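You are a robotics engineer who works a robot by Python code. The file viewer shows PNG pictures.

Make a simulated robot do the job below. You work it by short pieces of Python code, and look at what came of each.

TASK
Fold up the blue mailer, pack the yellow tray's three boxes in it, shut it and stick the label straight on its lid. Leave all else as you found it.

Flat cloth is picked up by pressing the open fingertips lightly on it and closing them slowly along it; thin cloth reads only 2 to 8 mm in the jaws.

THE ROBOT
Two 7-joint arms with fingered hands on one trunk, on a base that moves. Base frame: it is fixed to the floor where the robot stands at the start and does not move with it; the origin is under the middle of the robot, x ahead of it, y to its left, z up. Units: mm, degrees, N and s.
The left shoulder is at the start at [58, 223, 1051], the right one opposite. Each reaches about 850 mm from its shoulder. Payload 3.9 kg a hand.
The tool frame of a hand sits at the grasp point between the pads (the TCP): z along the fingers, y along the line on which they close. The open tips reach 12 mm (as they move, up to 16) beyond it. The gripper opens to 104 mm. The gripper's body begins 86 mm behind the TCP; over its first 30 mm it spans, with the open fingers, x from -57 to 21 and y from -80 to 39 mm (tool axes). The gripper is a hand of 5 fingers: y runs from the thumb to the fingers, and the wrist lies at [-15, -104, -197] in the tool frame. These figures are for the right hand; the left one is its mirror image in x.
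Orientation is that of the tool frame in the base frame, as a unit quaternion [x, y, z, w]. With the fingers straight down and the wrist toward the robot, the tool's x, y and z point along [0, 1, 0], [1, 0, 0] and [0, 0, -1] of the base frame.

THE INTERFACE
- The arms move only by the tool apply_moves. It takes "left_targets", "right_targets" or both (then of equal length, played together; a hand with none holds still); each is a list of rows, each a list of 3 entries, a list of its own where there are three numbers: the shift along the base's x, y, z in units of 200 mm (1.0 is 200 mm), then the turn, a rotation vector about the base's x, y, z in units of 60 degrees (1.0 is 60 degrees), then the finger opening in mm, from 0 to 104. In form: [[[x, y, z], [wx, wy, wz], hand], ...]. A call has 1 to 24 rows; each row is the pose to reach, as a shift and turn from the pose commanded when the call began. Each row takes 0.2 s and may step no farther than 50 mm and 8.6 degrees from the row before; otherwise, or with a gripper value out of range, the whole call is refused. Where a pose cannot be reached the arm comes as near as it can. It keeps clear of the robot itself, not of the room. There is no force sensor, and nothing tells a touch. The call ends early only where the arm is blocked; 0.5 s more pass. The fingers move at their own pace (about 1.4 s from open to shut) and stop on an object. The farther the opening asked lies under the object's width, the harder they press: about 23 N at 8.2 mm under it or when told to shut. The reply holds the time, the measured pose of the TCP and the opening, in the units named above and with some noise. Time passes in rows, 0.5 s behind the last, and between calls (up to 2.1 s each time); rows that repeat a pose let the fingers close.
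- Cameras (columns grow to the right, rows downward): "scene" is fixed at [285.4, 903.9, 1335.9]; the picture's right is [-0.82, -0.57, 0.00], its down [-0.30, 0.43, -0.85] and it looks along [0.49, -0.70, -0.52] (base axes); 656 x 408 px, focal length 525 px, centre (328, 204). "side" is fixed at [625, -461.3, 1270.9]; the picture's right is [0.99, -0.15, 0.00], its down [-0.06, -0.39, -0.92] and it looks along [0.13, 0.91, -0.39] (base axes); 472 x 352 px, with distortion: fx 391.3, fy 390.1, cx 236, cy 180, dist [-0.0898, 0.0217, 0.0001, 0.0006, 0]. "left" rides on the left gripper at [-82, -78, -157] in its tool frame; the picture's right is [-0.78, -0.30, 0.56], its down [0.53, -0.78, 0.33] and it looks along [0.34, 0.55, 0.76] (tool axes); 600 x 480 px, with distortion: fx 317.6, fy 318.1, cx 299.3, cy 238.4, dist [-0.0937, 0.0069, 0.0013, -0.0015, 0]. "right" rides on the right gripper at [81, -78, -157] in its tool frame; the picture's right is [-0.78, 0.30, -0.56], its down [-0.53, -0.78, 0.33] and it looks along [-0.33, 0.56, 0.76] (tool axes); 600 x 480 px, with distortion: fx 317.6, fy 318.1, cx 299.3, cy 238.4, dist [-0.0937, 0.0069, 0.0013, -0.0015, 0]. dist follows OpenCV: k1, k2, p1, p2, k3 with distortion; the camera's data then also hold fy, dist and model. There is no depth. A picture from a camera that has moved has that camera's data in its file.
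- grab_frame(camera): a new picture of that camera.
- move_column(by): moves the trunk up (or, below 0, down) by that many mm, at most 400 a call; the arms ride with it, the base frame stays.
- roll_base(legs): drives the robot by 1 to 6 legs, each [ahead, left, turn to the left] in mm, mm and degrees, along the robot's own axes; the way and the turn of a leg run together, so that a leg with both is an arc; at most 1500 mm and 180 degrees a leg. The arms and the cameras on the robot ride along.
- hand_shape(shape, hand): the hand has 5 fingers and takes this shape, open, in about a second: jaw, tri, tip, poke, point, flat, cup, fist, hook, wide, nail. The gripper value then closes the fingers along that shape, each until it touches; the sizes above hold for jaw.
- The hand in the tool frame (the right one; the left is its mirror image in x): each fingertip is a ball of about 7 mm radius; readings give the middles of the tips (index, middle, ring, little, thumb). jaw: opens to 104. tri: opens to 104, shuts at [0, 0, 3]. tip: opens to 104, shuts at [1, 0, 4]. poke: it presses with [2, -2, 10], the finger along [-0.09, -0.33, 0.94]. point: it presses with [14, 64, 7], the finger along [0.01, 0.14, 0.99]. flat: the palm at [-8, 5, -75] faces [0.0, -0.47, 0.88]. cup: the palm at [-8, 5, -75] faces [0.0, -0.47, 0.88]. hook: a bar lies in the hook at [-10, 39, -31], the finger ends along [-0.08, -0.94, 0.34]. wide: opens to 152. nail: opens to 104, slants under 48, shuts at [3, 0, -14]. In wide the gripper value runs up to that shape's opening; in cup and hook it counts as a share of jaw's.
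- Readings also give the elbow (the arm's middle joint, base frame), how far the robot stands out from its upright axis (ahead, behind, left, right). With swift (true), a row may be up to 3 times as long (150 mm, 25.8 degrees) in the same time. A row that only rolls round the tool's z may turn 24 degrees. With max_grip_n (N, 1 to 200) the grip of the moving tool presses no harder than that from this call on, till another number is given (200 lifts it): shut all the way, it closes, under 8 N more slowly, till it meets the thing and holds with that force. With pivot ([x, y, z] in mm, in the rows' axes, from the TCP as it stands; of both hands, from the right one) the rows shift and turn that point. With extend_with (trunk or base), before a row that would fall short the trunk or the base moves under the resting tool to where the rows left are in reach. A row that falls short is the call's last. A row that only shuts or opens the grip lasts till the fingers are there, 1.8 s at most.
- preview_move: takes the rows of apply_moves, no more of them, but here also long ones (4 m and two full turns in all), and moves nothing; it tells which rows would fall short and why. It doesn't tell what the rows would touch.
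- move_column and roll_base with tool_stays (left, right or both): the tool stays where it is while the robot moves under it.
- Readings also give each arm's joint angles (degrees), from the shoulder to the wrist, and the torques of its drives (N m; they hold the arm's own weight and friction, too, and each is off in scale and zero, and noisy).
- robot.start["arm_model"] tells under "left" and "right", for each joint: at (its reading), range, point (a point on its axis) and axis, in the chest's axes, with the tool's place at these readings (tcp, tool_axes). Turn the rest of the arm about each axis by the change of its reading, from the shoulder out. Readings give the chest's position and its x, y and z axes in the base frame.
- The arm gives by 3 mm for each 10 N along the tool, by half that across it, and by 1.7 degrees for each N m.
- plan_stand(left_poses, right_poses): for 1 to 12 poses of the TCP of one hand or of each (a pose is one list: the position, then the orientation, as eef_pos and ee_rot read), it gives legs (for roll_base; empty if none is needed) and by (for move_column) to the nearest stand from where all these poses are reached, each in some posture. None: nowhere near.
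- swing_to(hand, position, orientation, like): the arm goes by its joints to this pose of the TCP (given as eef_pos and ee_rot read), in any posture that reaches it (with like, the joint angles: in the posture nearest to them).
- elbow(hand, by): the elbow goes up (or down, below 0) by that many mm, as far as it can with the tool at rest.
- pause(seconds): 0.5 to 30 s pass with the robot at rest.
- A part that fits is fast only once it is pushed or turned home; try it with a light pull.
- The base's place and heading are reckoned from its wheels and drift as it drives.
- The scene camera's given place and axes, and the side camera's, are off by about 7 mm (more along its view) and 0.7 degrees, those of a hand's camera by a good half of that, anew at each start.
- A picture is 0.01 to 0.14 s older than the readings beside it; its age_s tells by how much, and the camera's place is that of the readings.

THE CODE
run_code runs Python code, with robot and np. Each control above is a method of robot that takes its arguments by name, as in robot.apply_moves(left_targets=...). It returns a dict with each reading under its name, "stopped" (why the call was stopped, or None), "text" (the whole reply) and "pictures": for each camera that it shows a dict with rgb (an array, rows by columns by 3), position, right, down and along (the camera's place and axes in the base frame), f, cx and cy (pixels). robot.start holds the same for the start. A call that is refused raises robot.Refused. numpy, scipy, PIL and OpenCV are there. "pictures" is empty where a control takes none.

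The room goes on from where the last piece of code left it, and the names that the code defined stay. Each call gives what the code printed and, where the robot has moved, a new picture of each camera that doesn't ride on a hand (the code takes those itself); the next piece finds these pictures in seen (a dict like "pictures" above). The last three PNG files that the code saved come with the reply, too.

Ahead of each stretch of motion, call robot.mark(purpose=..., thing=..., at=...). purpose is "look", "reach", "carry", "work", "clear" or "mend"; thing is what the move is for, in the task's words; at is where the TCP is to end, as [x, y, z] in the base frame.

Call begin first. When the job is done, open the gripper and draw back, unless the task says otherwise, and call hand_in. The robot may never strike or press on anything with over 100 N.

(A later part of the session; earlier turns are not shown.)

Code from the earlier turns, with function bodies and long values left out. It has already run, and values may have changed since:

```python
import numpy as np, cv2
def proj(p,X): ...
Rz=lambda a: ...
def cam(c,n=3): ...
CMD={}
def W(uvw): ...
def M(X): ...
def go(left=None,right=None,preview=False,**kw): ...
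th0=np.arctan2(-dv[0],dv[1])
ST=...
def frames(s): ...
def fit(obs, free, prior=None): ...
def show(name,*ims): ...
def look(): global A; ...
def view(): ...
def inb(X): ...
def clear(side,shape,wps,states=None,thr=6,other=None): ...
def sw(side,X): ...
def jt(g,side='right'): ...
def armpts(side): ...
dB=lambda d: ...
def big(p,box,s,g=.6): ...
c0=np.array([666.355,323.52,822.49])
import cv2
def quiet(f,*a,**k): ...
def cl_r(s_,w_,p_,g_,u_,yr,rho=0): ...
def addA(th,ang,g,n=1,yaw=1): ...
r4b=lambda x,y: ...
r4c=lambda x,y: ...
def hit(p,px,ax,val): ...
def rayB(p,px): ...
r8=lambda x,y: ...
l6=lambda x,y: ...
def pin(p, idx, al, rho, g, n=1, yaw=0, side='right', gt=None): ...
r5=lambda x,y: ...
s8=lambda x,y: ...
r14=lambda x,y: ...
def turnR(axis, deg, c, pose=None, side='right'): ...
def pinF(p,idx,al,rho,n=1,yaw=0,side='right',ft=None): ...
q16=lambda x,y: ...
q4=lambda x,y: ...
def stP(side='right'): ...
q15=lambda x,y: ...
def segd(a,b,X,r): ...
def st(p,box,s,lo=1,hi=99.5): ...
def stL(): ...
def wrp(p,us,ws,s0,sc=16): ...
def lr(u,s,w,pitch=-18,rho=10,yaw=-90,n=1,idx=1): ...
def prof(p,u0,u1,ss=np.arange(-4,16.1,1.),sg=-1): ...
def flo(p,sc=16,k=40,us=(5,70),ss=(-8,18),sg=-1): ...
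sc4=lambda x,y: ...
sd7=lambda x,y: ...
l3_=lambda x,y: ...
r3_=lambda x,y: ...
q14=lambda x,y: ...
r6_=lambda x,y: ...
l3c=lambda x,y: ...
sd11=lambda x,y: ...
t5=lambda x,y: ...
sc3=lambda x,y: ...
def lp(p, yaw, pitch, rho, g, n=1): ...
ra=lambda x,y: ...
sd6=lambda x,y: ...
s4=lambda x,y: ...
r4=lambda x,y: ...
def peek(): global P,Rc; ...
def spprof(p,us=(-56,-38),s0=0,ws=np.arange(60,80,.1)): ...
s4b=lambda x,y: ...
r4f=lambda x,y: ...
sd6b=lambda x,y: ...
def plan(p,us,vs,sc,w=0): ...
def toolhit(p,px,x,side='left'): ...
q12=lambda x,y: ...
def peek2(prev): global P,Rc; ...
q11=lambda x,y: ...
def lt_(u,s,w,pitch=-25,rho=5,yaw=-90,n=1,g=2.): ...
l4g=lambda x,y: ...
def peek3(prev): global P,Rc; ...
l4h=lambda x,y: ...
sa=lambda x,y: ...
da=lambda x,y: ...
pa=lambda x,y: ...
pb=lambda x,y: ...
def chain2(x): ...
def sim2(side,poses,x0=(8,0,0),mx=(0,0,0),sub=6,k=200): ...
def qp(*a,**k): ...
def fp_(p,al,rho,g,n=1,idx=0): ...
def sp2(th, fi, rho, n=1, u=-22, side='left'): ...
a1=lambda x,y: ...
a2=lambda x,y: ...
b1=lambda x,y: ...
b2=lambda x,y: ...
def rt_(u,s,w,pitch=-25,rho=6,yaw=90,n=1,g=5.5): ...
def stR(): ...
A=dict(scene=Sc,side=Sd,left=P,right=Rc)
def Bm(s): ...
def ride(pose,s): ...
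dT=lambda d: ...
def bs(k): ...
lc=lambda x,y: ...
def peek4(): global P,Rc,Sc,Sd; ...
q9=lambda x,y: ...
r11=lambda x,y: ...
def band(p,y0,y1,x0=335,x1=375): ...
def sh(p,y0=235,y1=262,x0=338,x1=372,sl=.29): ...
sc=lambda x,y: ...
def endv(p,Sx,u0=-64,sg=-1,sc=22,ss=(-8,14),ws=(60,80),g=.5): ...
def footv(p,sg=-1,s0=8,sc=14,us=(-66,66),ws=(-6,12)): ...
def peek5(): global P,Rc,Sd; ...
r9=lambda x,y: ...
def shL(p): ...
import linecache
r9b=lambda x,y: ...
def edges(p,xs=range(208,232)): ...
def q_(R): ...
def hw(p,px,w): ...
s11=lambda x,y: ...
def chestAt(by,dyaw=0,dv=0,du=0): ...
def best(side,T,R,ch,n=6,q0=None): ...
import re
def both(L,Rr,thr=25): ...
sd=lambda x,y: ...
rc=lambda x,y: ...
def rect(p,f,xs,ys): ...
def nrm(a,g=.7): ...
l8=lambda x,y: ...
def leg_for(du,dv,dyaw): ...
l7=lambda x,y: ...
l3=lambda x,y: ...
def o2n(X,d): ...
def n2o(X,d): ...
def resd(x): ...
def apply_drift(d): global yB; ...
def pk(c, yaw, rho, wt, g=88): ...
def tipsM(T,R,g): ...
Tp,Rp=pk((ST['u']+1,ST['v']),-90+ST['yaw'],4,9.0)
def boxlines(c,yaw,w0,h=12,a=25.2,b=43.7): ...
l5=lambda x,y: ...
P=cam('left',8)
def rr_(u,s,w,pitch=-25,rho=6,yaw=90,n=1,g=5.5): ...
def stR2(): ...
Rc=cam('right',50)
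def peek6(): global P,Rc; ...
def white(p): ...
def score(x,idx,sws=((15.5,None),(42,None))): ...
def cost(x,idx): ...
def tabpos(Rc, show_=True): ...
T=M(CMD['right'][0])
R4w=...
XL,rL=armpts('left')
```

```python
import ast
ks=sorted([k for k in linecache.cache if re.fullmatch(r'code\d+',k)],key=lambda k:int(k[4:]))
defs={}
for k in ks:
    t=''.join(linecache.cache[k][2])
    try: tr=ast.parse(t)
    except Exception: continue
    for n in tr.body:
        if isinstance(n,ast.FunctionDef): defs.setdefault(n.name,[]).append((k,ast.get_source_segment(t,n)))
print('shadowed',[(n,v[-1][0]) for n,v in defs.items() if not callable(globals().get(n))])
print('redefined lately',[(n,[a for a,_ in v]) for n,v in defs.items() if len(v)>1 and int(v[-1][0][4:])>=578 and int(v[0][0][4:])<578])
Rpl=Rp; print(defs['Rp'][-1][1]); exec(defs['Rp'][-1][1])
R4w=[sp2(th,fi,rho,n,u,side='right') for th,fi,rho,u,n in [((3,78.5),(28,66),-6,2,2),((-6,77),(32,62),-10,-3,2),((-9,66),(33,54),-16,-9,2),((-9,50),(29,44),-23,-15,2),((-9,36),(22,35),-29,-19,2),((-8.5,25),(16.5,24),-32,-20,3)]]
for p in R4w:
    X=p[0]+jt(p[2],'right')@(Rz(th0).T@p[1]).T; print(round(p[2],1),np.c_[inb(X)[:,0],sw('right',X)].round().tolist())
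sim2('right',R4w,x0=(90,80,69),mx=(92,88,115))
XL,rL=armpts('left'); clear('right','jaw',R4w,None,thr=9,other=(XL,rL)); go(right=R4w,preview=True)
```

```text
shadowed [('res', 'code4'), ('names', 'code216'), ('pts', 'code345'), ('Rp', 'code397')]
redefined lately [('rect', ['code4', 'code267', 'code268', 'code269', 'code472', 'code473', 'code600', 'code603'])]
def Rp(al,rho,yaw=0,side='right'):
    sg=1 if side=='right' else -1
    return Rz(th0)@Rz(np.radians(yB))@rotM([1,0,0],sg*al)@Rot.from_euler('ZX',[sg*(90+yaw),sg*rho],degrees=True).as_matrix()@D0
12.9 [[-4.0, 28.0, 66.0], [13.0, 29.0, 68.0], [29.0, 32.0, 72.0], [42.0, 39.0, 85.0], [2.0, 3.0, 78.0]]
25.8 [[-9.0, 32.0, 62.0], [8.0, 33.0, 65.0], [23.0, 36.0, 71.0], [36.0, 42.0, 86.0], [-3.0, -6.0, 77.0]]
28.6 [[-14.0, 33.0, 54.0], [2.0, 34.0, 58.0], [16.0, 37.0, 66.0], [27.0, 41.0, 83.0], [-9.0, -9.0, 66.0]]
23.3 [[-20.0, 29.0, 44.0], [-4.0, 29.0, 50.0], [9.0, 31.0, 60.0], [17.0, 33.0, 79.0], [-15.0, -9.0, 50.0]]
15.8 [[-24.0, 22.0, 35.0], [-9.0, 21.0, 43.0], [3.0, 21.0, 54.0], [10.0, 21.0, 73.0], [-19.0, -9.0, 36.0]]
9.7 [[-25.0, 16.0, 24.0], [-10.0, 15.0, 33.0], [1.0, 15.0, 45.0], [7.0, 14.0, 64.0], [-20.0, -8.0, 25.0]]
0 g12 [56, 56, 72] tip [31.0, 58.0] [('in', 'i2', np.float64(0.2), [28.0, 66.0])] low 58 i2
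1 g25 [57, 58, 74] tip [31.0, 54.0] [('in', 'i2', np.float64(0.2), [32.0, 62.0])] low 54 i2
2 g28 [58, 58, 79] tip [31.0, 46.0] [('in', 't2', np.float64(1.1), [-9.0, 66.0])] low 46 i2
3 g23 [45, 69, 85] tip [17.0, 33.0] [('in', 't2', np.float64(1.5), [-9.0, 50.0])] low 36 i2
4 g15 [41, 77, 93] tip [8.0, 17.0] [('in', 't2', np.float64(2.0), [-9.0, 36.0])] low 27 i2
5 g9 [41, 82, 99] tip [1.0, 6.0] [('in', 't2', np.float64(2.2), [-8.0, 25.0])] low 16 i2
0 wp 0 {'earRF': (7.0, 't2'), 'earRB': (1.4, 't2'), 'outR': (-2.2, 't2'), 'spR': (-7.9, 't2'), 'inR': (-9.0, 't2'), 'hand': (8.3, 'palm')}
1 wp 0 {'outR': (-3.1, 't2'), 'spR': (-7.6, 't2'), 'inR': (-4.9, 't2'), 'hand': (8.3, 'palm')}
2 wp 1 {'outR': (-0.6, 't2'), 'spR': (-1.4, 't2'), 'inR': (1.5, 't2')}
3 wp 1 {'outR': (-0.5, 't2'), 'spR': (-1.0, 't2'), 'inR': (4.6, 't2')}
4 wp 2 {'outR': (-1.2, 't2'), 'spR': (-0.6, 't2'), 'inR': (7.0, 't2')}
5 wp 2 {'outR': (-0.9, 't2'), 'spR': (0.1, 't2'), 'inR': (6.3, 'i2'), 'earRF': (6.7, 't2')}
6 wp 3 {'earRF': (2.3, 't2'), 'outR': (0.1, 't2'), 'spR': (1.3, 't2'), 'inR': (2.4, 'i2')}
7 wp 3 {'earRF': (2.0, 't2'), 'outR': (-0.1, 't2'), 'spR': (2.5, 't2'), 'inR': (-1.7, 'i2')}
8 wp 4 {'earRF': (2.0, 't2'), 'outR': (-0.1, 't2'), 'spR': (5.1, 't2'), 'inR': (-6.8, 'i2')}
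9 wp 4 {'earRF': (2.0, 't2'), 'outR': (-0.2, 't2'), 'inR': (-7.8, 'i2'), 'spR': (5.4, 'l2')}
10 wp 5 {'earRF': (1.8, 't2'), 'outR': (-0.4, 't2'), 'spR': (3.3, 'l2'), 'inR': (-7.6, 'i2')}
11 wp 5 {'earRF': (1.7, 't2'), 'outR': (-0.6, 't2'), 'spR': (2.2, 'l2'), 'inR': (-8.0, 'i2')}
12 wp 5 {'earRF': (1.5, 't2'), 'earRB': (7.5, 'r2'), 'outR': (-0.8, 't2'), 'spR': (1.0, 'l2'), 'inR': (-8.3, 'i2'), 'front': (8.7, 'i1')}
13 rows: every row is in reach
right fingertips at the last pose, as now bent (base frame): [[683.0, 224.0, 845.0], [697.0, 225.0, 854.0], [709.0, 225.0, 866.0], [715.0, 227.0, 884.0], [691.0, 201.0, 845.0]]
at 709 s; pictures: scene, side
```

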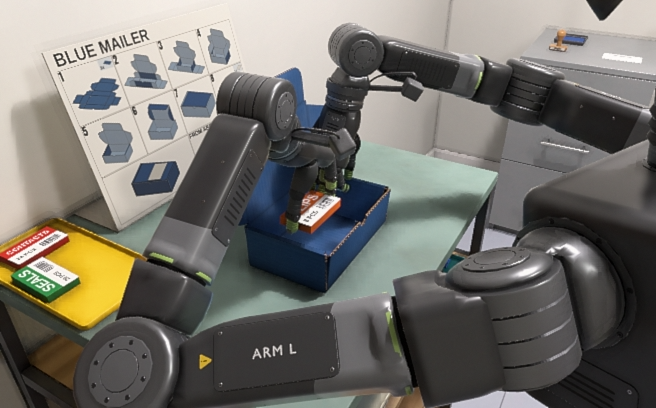

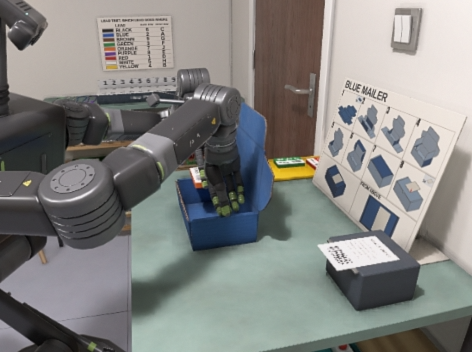

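```python
seq=[((2,75.5),(25,63),-6,2,2),((-4,74.5),(27,60),-9,-2,1),((-7.5,69),(28,54),-14,-7,1),((-8.5,56),(27,45),-21,-13,2),((-8.5,38),(21.5,34),-29,-19,3),((-8.5,25),(16.5,23.5),-32,-20,3)]
R4w=[sp2(th,fi,rho,n,u,side='right') for th,fi,rho,u,n in seq]
for p in R4w:
    X=p[0]+jt(p[2],'right')@(Rz(th0).T@p[1]).T; print(round(p[2],1),np.c_[inb(X)[:,0],sw('right',X)].round().tolist())
sim2('right',R4w[1:],x0=(90,70,69),mx=(92,88,115))
clear('right','jaw',R4w,None,thr=0,other=(XL,rL))
```

```text
11.1 [[-4.0, 25.0, 63.0], [13.0, 26.0, 65.0], [29.0, 29.0, 69.0], [42.0, 36.0, 82.0], [2.0, 2.0, 76.0]]
19.2 [[-8.0, 27.0, 60.0], [9.0, 28.0, 62.0], [24.0, 31.0, 68.0], [37.0, 38.0, 82.0], [-2.0, -4.0, 74.0]]
23.5 [[-13.0, 28.0, 54.0], [4.0, 29.0, 58.0], [19.0, 33.0, 65.0], [30.0, 39.0, 80.0], [-7.0, -8.0, 69.0]]
22.0 [[-18.0, 27.0, 45.0], [-2.0, 28.0, 51.0], [11.0, 31.0, 60.0], [21.0, 36.0, 77.0], [-13.0, -8.0, 56.0]]
15.0 [[-24.0, 21.0, 34.0], [-9.0, 22.0, 42.0], [3.0, 23.0, 53.0], [10.0, 24.0, 72.0], [-19.0, -8.0, 38.0]]
9.7 [[-25.0, 16.0, 23.0], [-10.0, 16.0, 32.0], [1.0, 15.0, 44.0], [7.0, 15.0, 63.0], [-20.0, -8.0, 25.0]]
0 g19 [91, 62, 77] tip [50.0, 20.0] [('out', 't2', np.float64(4.2), [-4.0, 74.0]), ('sp', 't2', np.float64(4.2), [-4.0, 74.0]), ('in', 'i2', np.float64(1.3), [27.0, 60.0])] low 52 i2
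1 g23 [91, 65, 80] tip [45.0, 16.0] [('out', 't2', np.float64(1.2), [-8.0, 69.0]), ('sp', 't2', np.float64(1.2), [-8.0, 69.0]), ('in', 'i2', np.float64(1.5), [28.0, 54.0])] low 46 i2
2 g22 [90, 69, 85] tip [35.0, 11.0] [('out', 't2', np.float64(1.8), [-9.0, 67.0]), ('sp', 't2', np.float64(0.7), [-9.0, 67.0]), ('in', 'i2', np.float64(1.7), [27.0, 45.0])] low 37 i2
3 g15 [88, 75, 91] tip [21.0, 6.0] [('out', 't2', np.float64(4.4), [-8.0, 38.0]), ('in', 'i2', np.float64(1.9), [21.0, 34.0])] low 26 i2
4 g9 [86, 79, 96] tip [12.0, 4.0] [('out', 't2', np.float64(5.7), [-8.0, 25.0]), ('in', 'i2', np.float64(1.9), [16.0, 23.0])] low 15 i2
0 wp 0 {'outR': (-2.7, 't2'), 'spR': (-8.3, 't2'), 'inR': (-9.0, 't2')}
1 wp 0 {'outR': (-4.4, 't2'), 'spR': (-7.7, 't2'), 'inR': (-4.0, 't2')}
2 wp 1 {'outR': (-3.4, 't2'), 'spR': (-4.3, 't2')}
3 wp 2 {'outR': (-3.0, 't2'), 'spR': (-2.6, 't2')}
4 wp 3 {'outR': (-1.5, 't2'), 'spR': (-0.8, 't2'), 'inR': (-0.6, 'i2')}
5 wp 3 {'outR': (-1.0, 't2'), 'spR': (-0.3, 't2'), 'inR': (-3.1, 'i2')}
6 wp 4 {'outR': (-0.5, 't2'), 'inR': (-6.2, 'i2')}
7 wp 4 {'outR': (-0.5, 't2'), 'inR': (-7.6, 'i2')}
8 wp 4 {'outR': (-0.7, 't2'), 'inR': (-8.0, 'i2')}
9 wp 5 {'outR': (-0.7, 't2'), 'inR': (-7.4, 'm2')}
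10 wp 5 {'outR': (-0.7, 't2'), 'inR': (-8.2, 'i2')}
11 wp 5 {'outR': (-0.8, 't2'), 'inR': (-8.3, 'i2')}
at 709 s; pictures: none, as the robot has not moved
```

```python
T=M(CMD['right'][0])
Rr=[(T+dB([-1,-1,13]),None,None,2)]+R4w
robot.mark(purpose='mend',thing='blue mailer right side wall: press the inner wall out against the ears',at=[float(x) for x in W(R4w[-1][0])])
go(right=Rr); go(right=[(None,None,0.,2)],max_grip_n=10); ST.update(inR=97,spR=83,outR=90); stP(); look()
show('l.png',big(cam('left',40),(270,95,390,230),8,g=.4),st(cam('scene',30),(310,160,400,250),10))
```

```text
left tcp [20.9  45.57 97.01] err [-0.05 -0.98  1.51] 0.1deg g 84.9 q [ 74.  56. -34. 122.  92. -87.  -5.] tq [12.33, 3.11, 6.09, -0.38, 0.13, 1.1, -0.18]
   tips [[16.2, -4.4, 93.4], [33.3, -4.4, 94.2], [48.7, -3.7, 98.4], [63.1, -0.4, 114.3], [20.6, 93.0, 92.7]]
right tcp [  12.95 -109.72   33.61] err [1.85 0.34 5.85] 0.4deg g 15.5 q [ 79.  26. -59. 103.  89. -63. -61.] tq [11.29, 2.22, 2.31, 1.24, -0.16, -0.78, 0.24]
   tips [[8.9, -94.9, 29.2], [23.5, -96.7, 38.3], [35.3, -97.0, 49.9], [42.8, -98.2, 68.0], [12.9, -116.9, 31.5]]
  >> right joints allow a turn about the tool's z of: [150.0, -160.0]
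left tcp [20.98 45.36 96.91] err [ 0.03 -1.19  1.41] 0.1deg g 85.4 q [ 74.  56. -34. 122.  92. -87.  -5.] tq [13.31, 3.67, 6.37, -0.27, 0.17, 1.05, -0.17]
   tips [[15.7, -6.2, 92.7], [33.5, -5.7, 94.4], [49.6, -3.7, 98.9], [63.2, -0.6, 114.2], [20.7, 92.8, 92.6]]
right tcp [  12.58 -109.39   33.31] err [1.48 0.67 5.55] 0.5deg g 14.3 q [ 79.  26. -59. 103.  89. -63. -61.] tq [10.61, 2.36, 2.37, 2.07, -0.16, -0.31, 0.39]
   tips [[9.2, -96.9, 28.9], [22.8, -98.0, 38.3], [36.1, -98.6, 48.9], [42.4, -98.3, 67.4], [11.8, -116.8, 30.2]]
  >> right joints allow a turn about the tool's z of: [150.0, -160.0]
[[-23.2, 17.3, 29.9], [-9.6, 15.9, 39.3], [3.6, 15.1, 49.9], [10.0, 15.3, 68.4], [-21.0, -2.7, 31.2]] [[5.6, 12.1, 3.1], [-10.9, 11.6, 2.4], [-27.8, 11.8, 0.5], [-43.0, 13.8, -11.7], [2.1, -7.7, 1.5]]
F (array([-2.8, -3.5, 11.7]), array([-2. ,  0.7,  1.3,  1. , -0.2,  0.5,  0.1]))
at 713 s; pictures: scene, side, a.png, b.png, l.png
```

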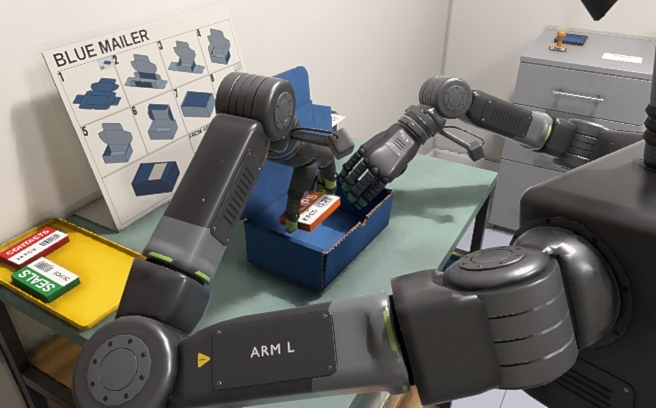

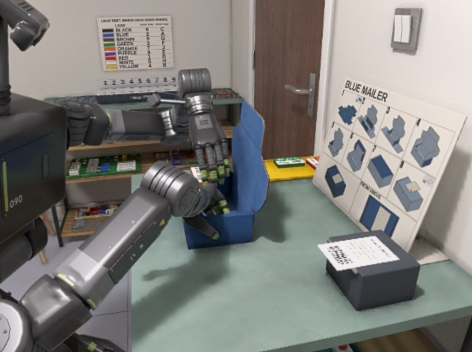

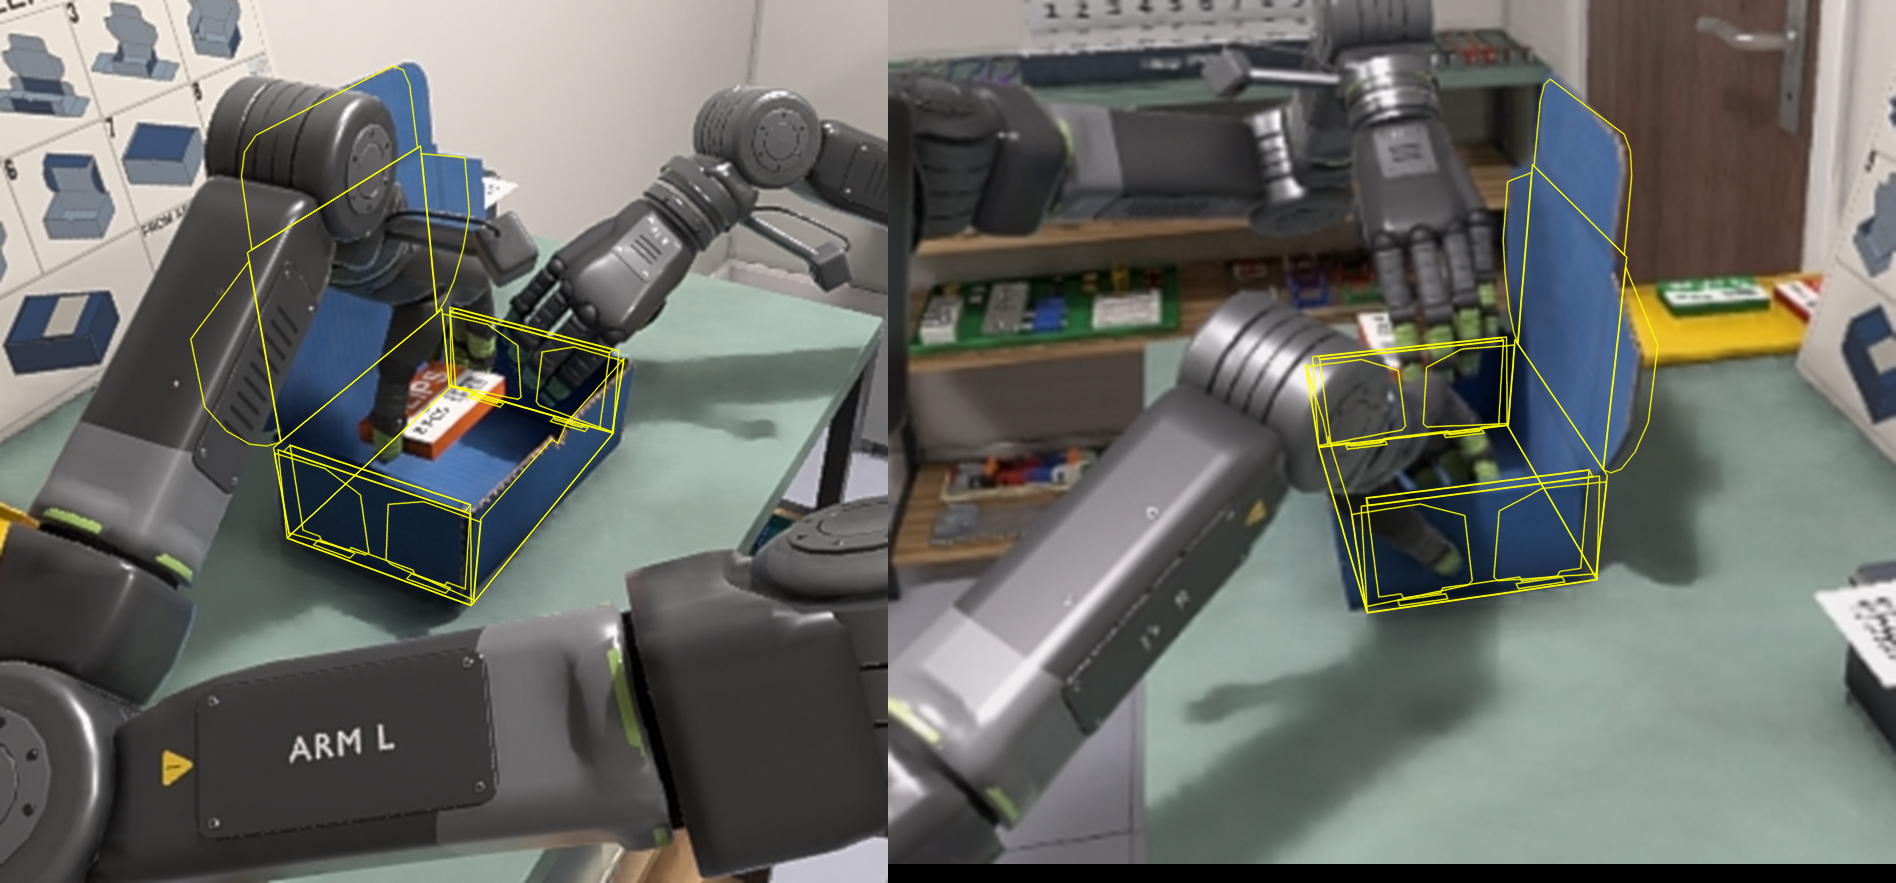

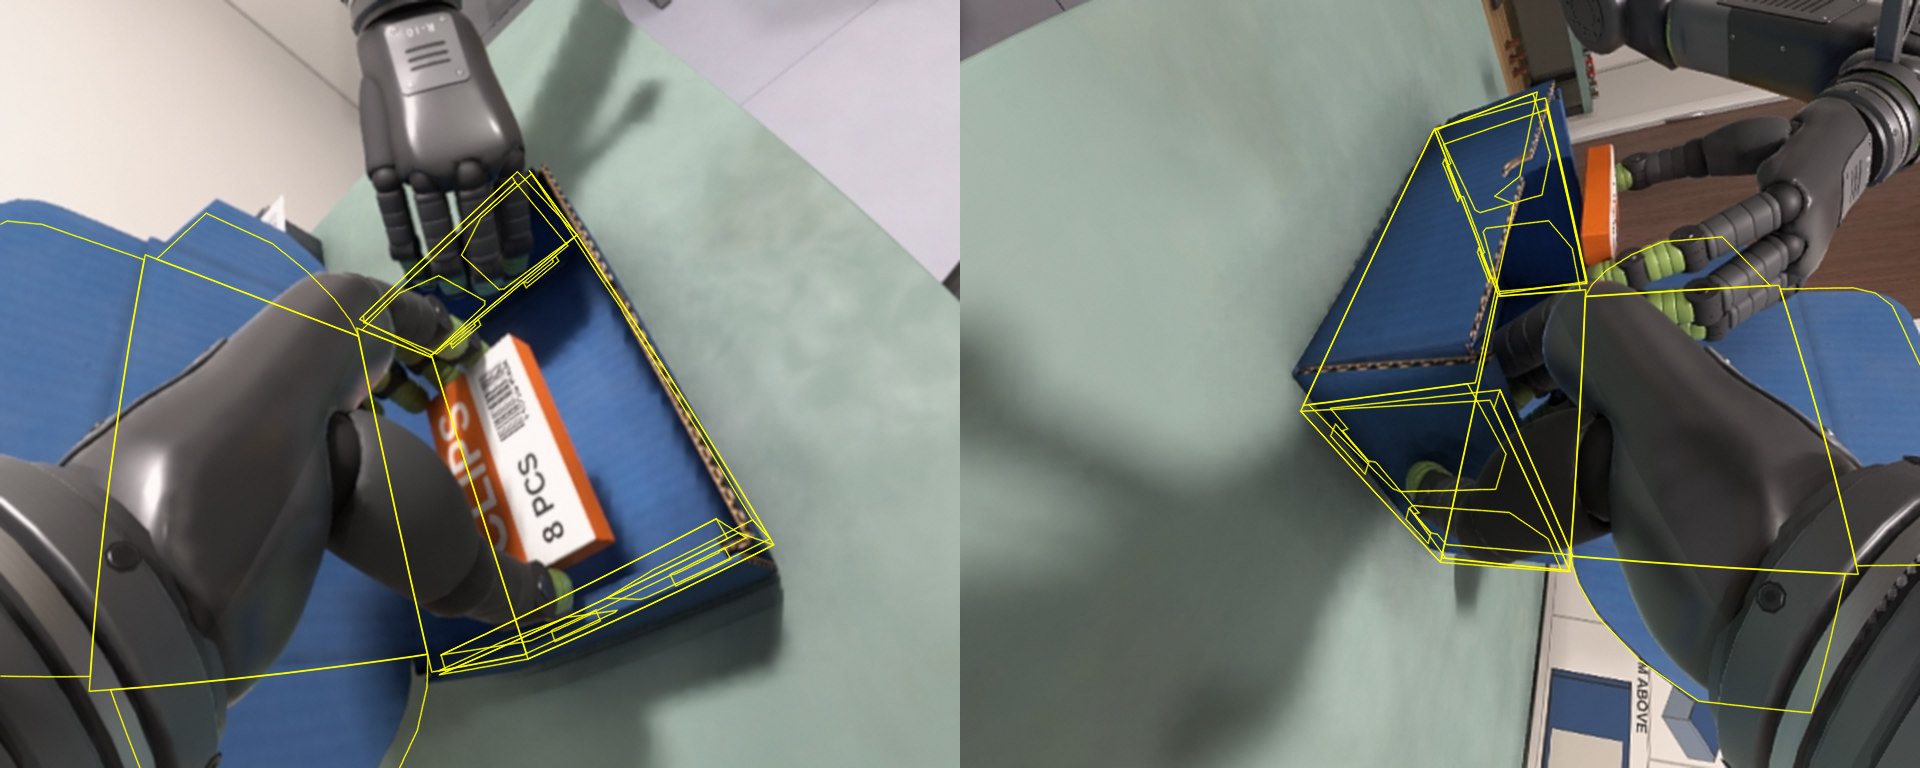

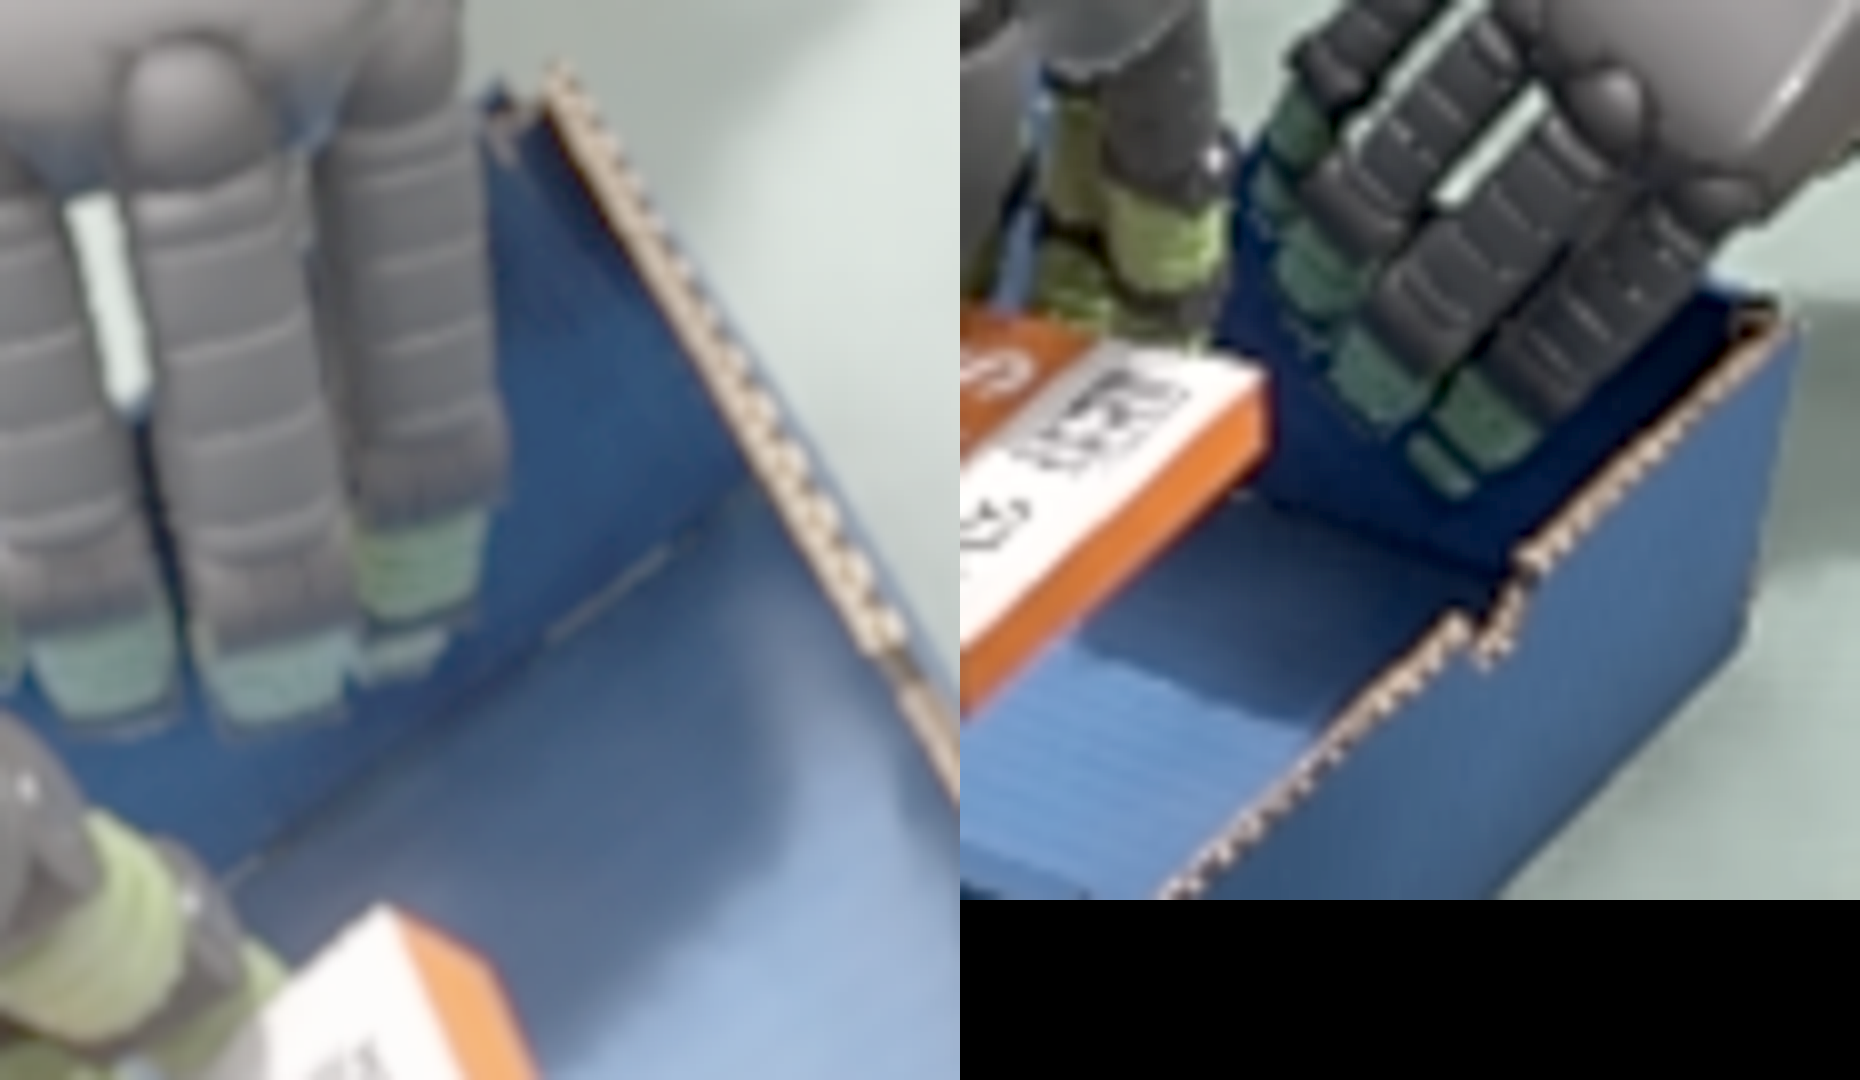

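```python
P=cam('left',60)
obs=[(A['scene'],a1(481,158),'dustR',(236,-155.3)),(A['scene'],a1(465,590),'base',(-68,107,-2)),(A['scene'],a1(622,440),'base',(-68,-107,-2)),(A['scene'],a1(632,362),'front',(-134,-104.5)),
(A['side'],a2(1348,610),'outR',(-68,-107,-2)),(A['left'],b1(544,168),'front',(-134,-104.5)),(A['left'],b1(217,200),'dustR',(236,-155.3)),(A['left'],b1(778,566),'front',(-134,104.5)),
(A['right'],b2(1293,375),'base',(-68,-107,-2)),(A['right'],b2(1553,85),'front',(-134,104.5)),(A['right'],b2(1437,127),'base',(-68,107,-2))]
fit(obs,['u','v','yaw','roll','w','front','back']); yB=ST['yaw']; stP(); white(P); view()
a=rect(P,lambda x,y:np.c_[x,np.full_like(x,-99.5),y],np.arange(-70,40,1/16),np.arange(14,-12,-1/16))
show('l.png',nrm(a,.5))
```

```text
{'u': 27.2, 'v': 0.1, 'yaw': -1.7, 'roll': 0.2, 'w': 1.5, 'front': 85.1, 'back': 86.4} res [[-0.9, 0.9], [-1.5, 10.2], [-1.7, 1.4], [-1.0, 1.5], [0.4, -1.4], [1.7, -0.2], [-0.9, -1.1], [-7.6, -11.9], [1.8, -1.0], [-7.3, -0.2], [0.3, -2.5]]
[[-15.2, 9.7, 28.7], [-1.5, 8.9, 38.1], [11.8, 8.7, 48.7], [18.1, 9.3, 67.2], [-12.1, -10.2, 30.0]] [[5.6, 12.1, 3.1], [-10.9, 11.6, 2.4], [-27.8, 11.8, 0.5], [-43.0, 13.8, -11.7], [2.1, -7.7, 1.5]]
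F (array([-2.8, -3.5, 11.7]), array([-2. ,  0.7,  1.3,  1. , -0.2,  0.5,  0.1]))
white 22.3 wall 3.5
at 713 s; pictures: a.png, b.png, l.png
```

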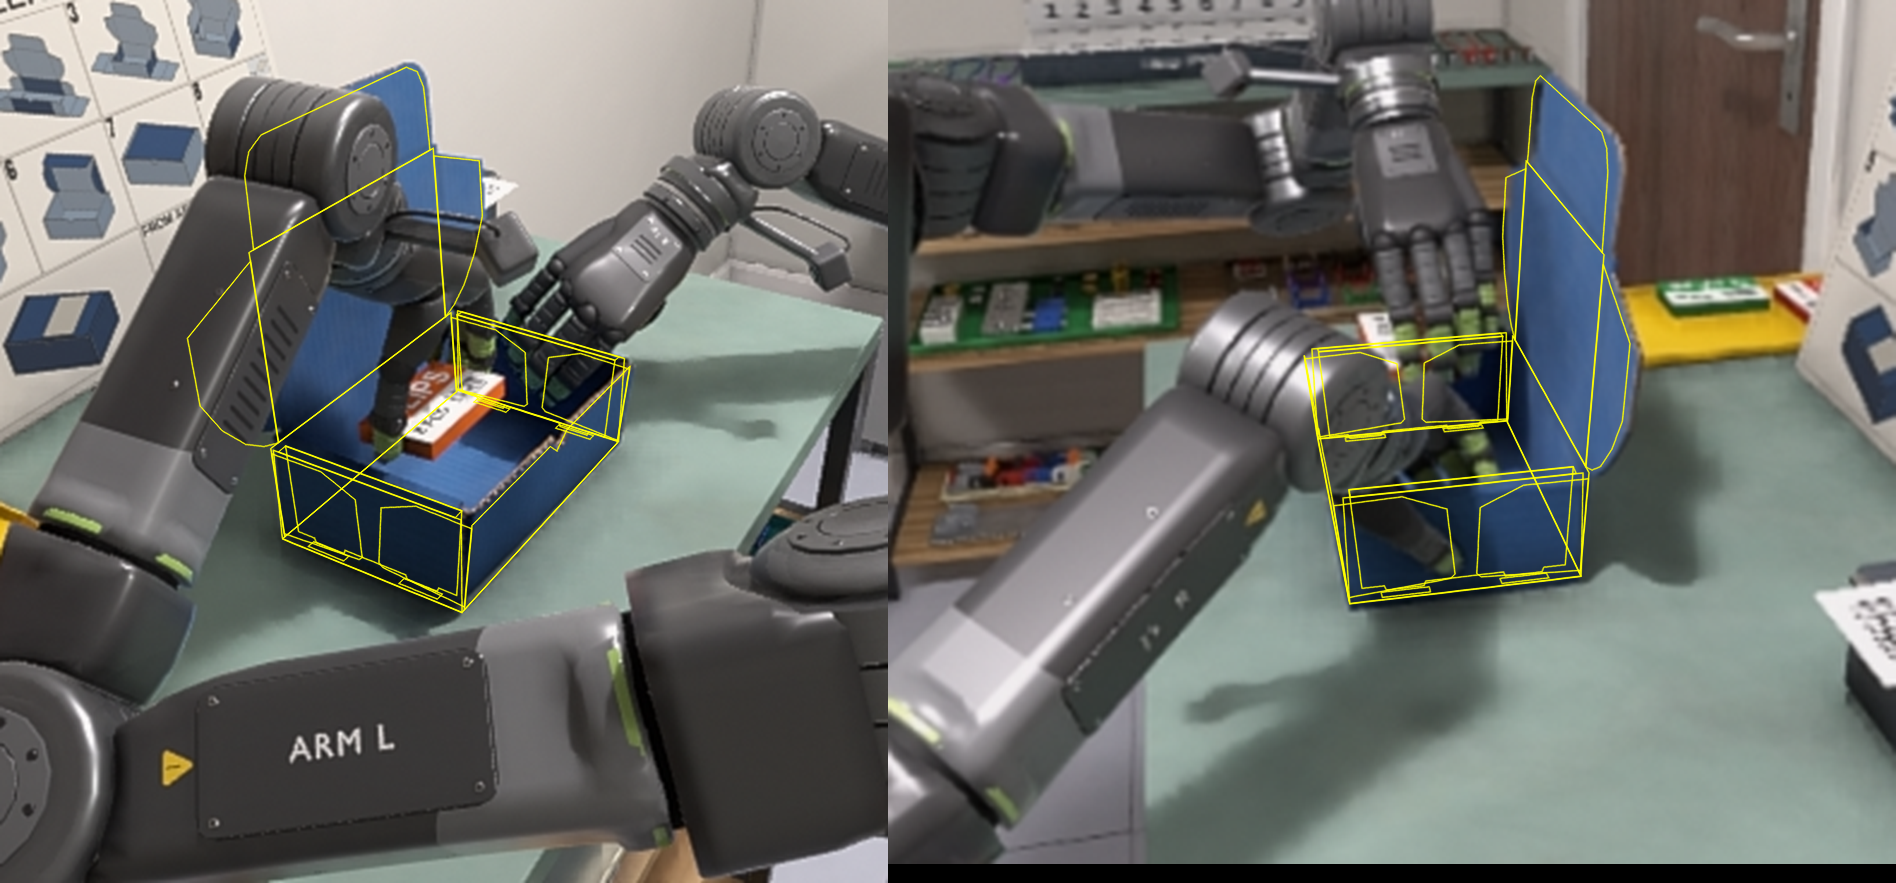

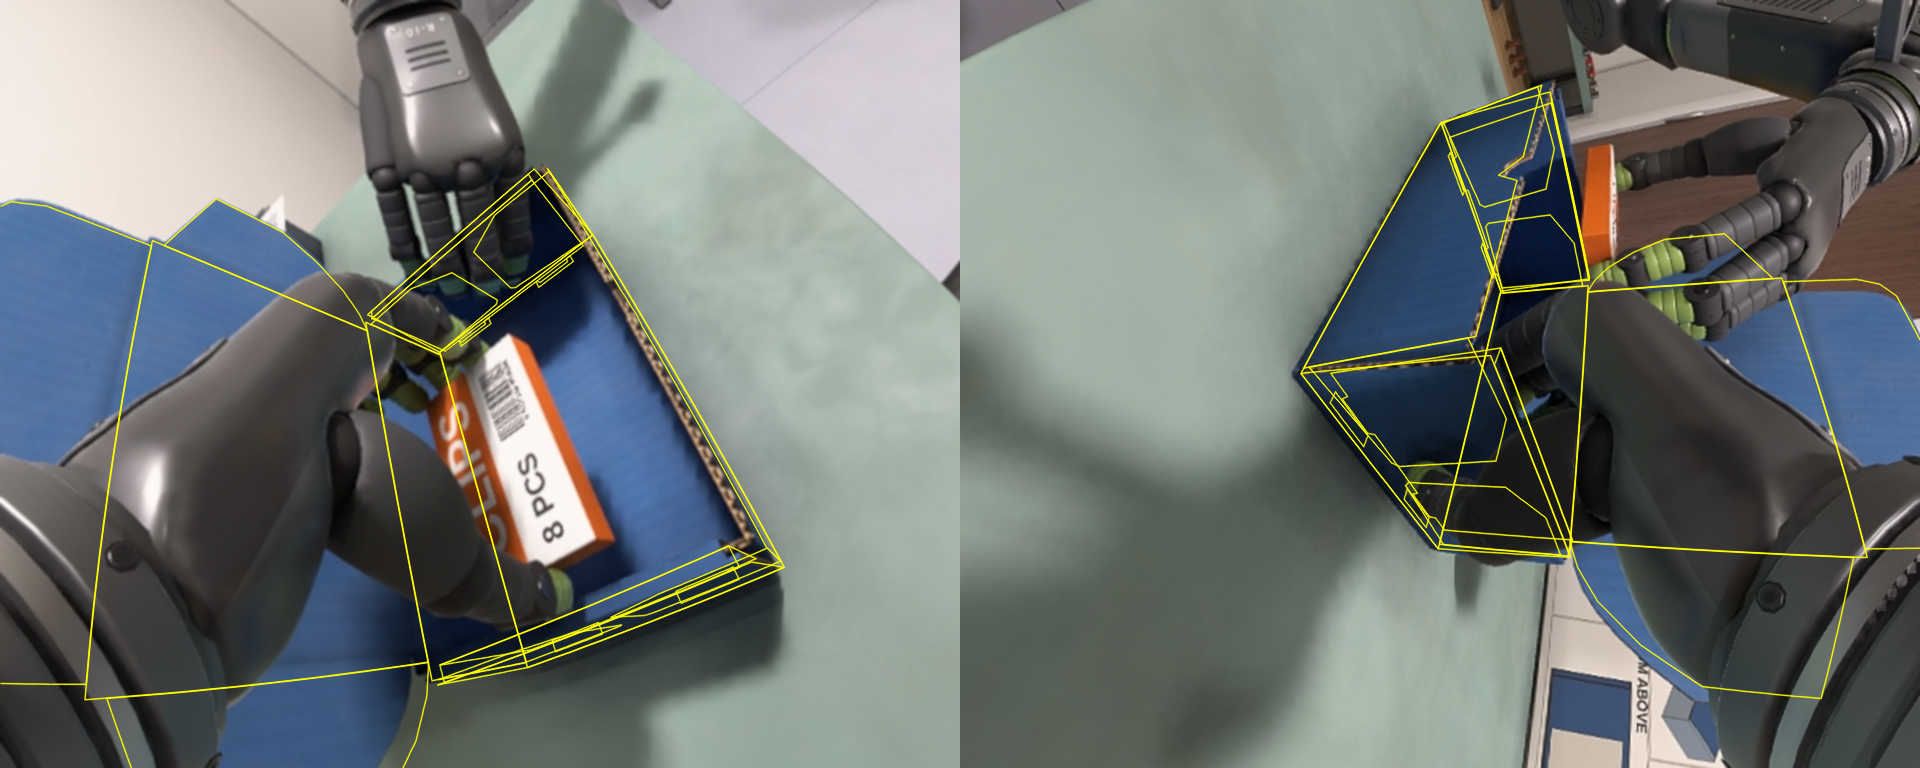

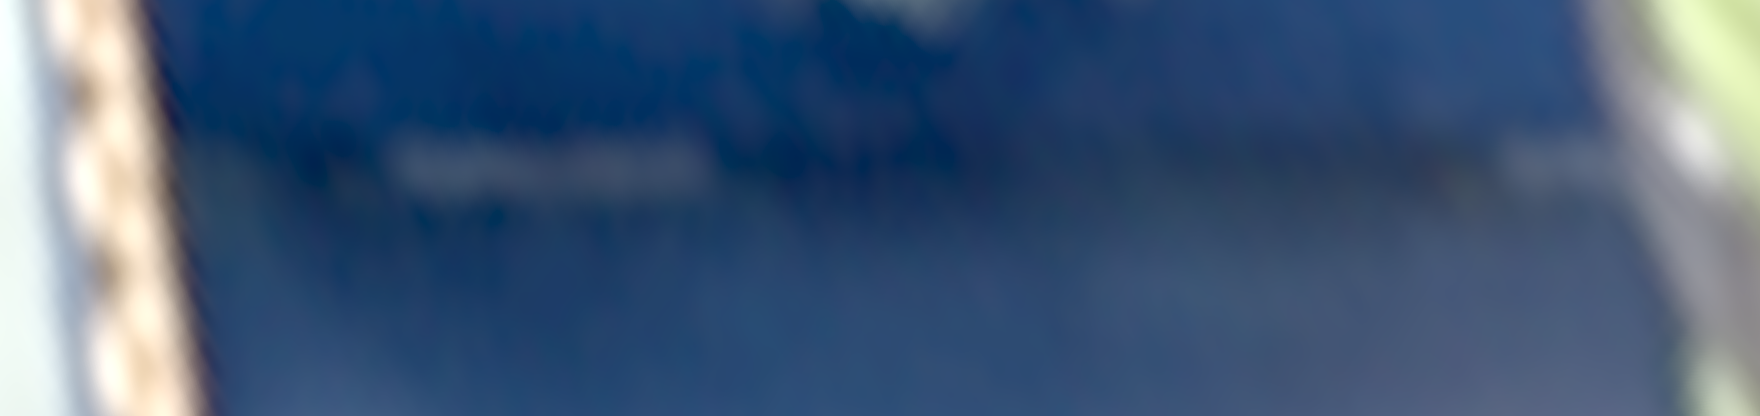

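```python
Sc=cam('scene',30); Rc=cam('right',20)
show('a.png',big(P,(250,300,510,440),7,g=.4))
show('b.png',big(Sc,(235,195,400,305),7,g=.45),big(Rc,(280,35,410,200),6,g=.4))
```

```text
at 713 s; pictures: a.png, b.png
```

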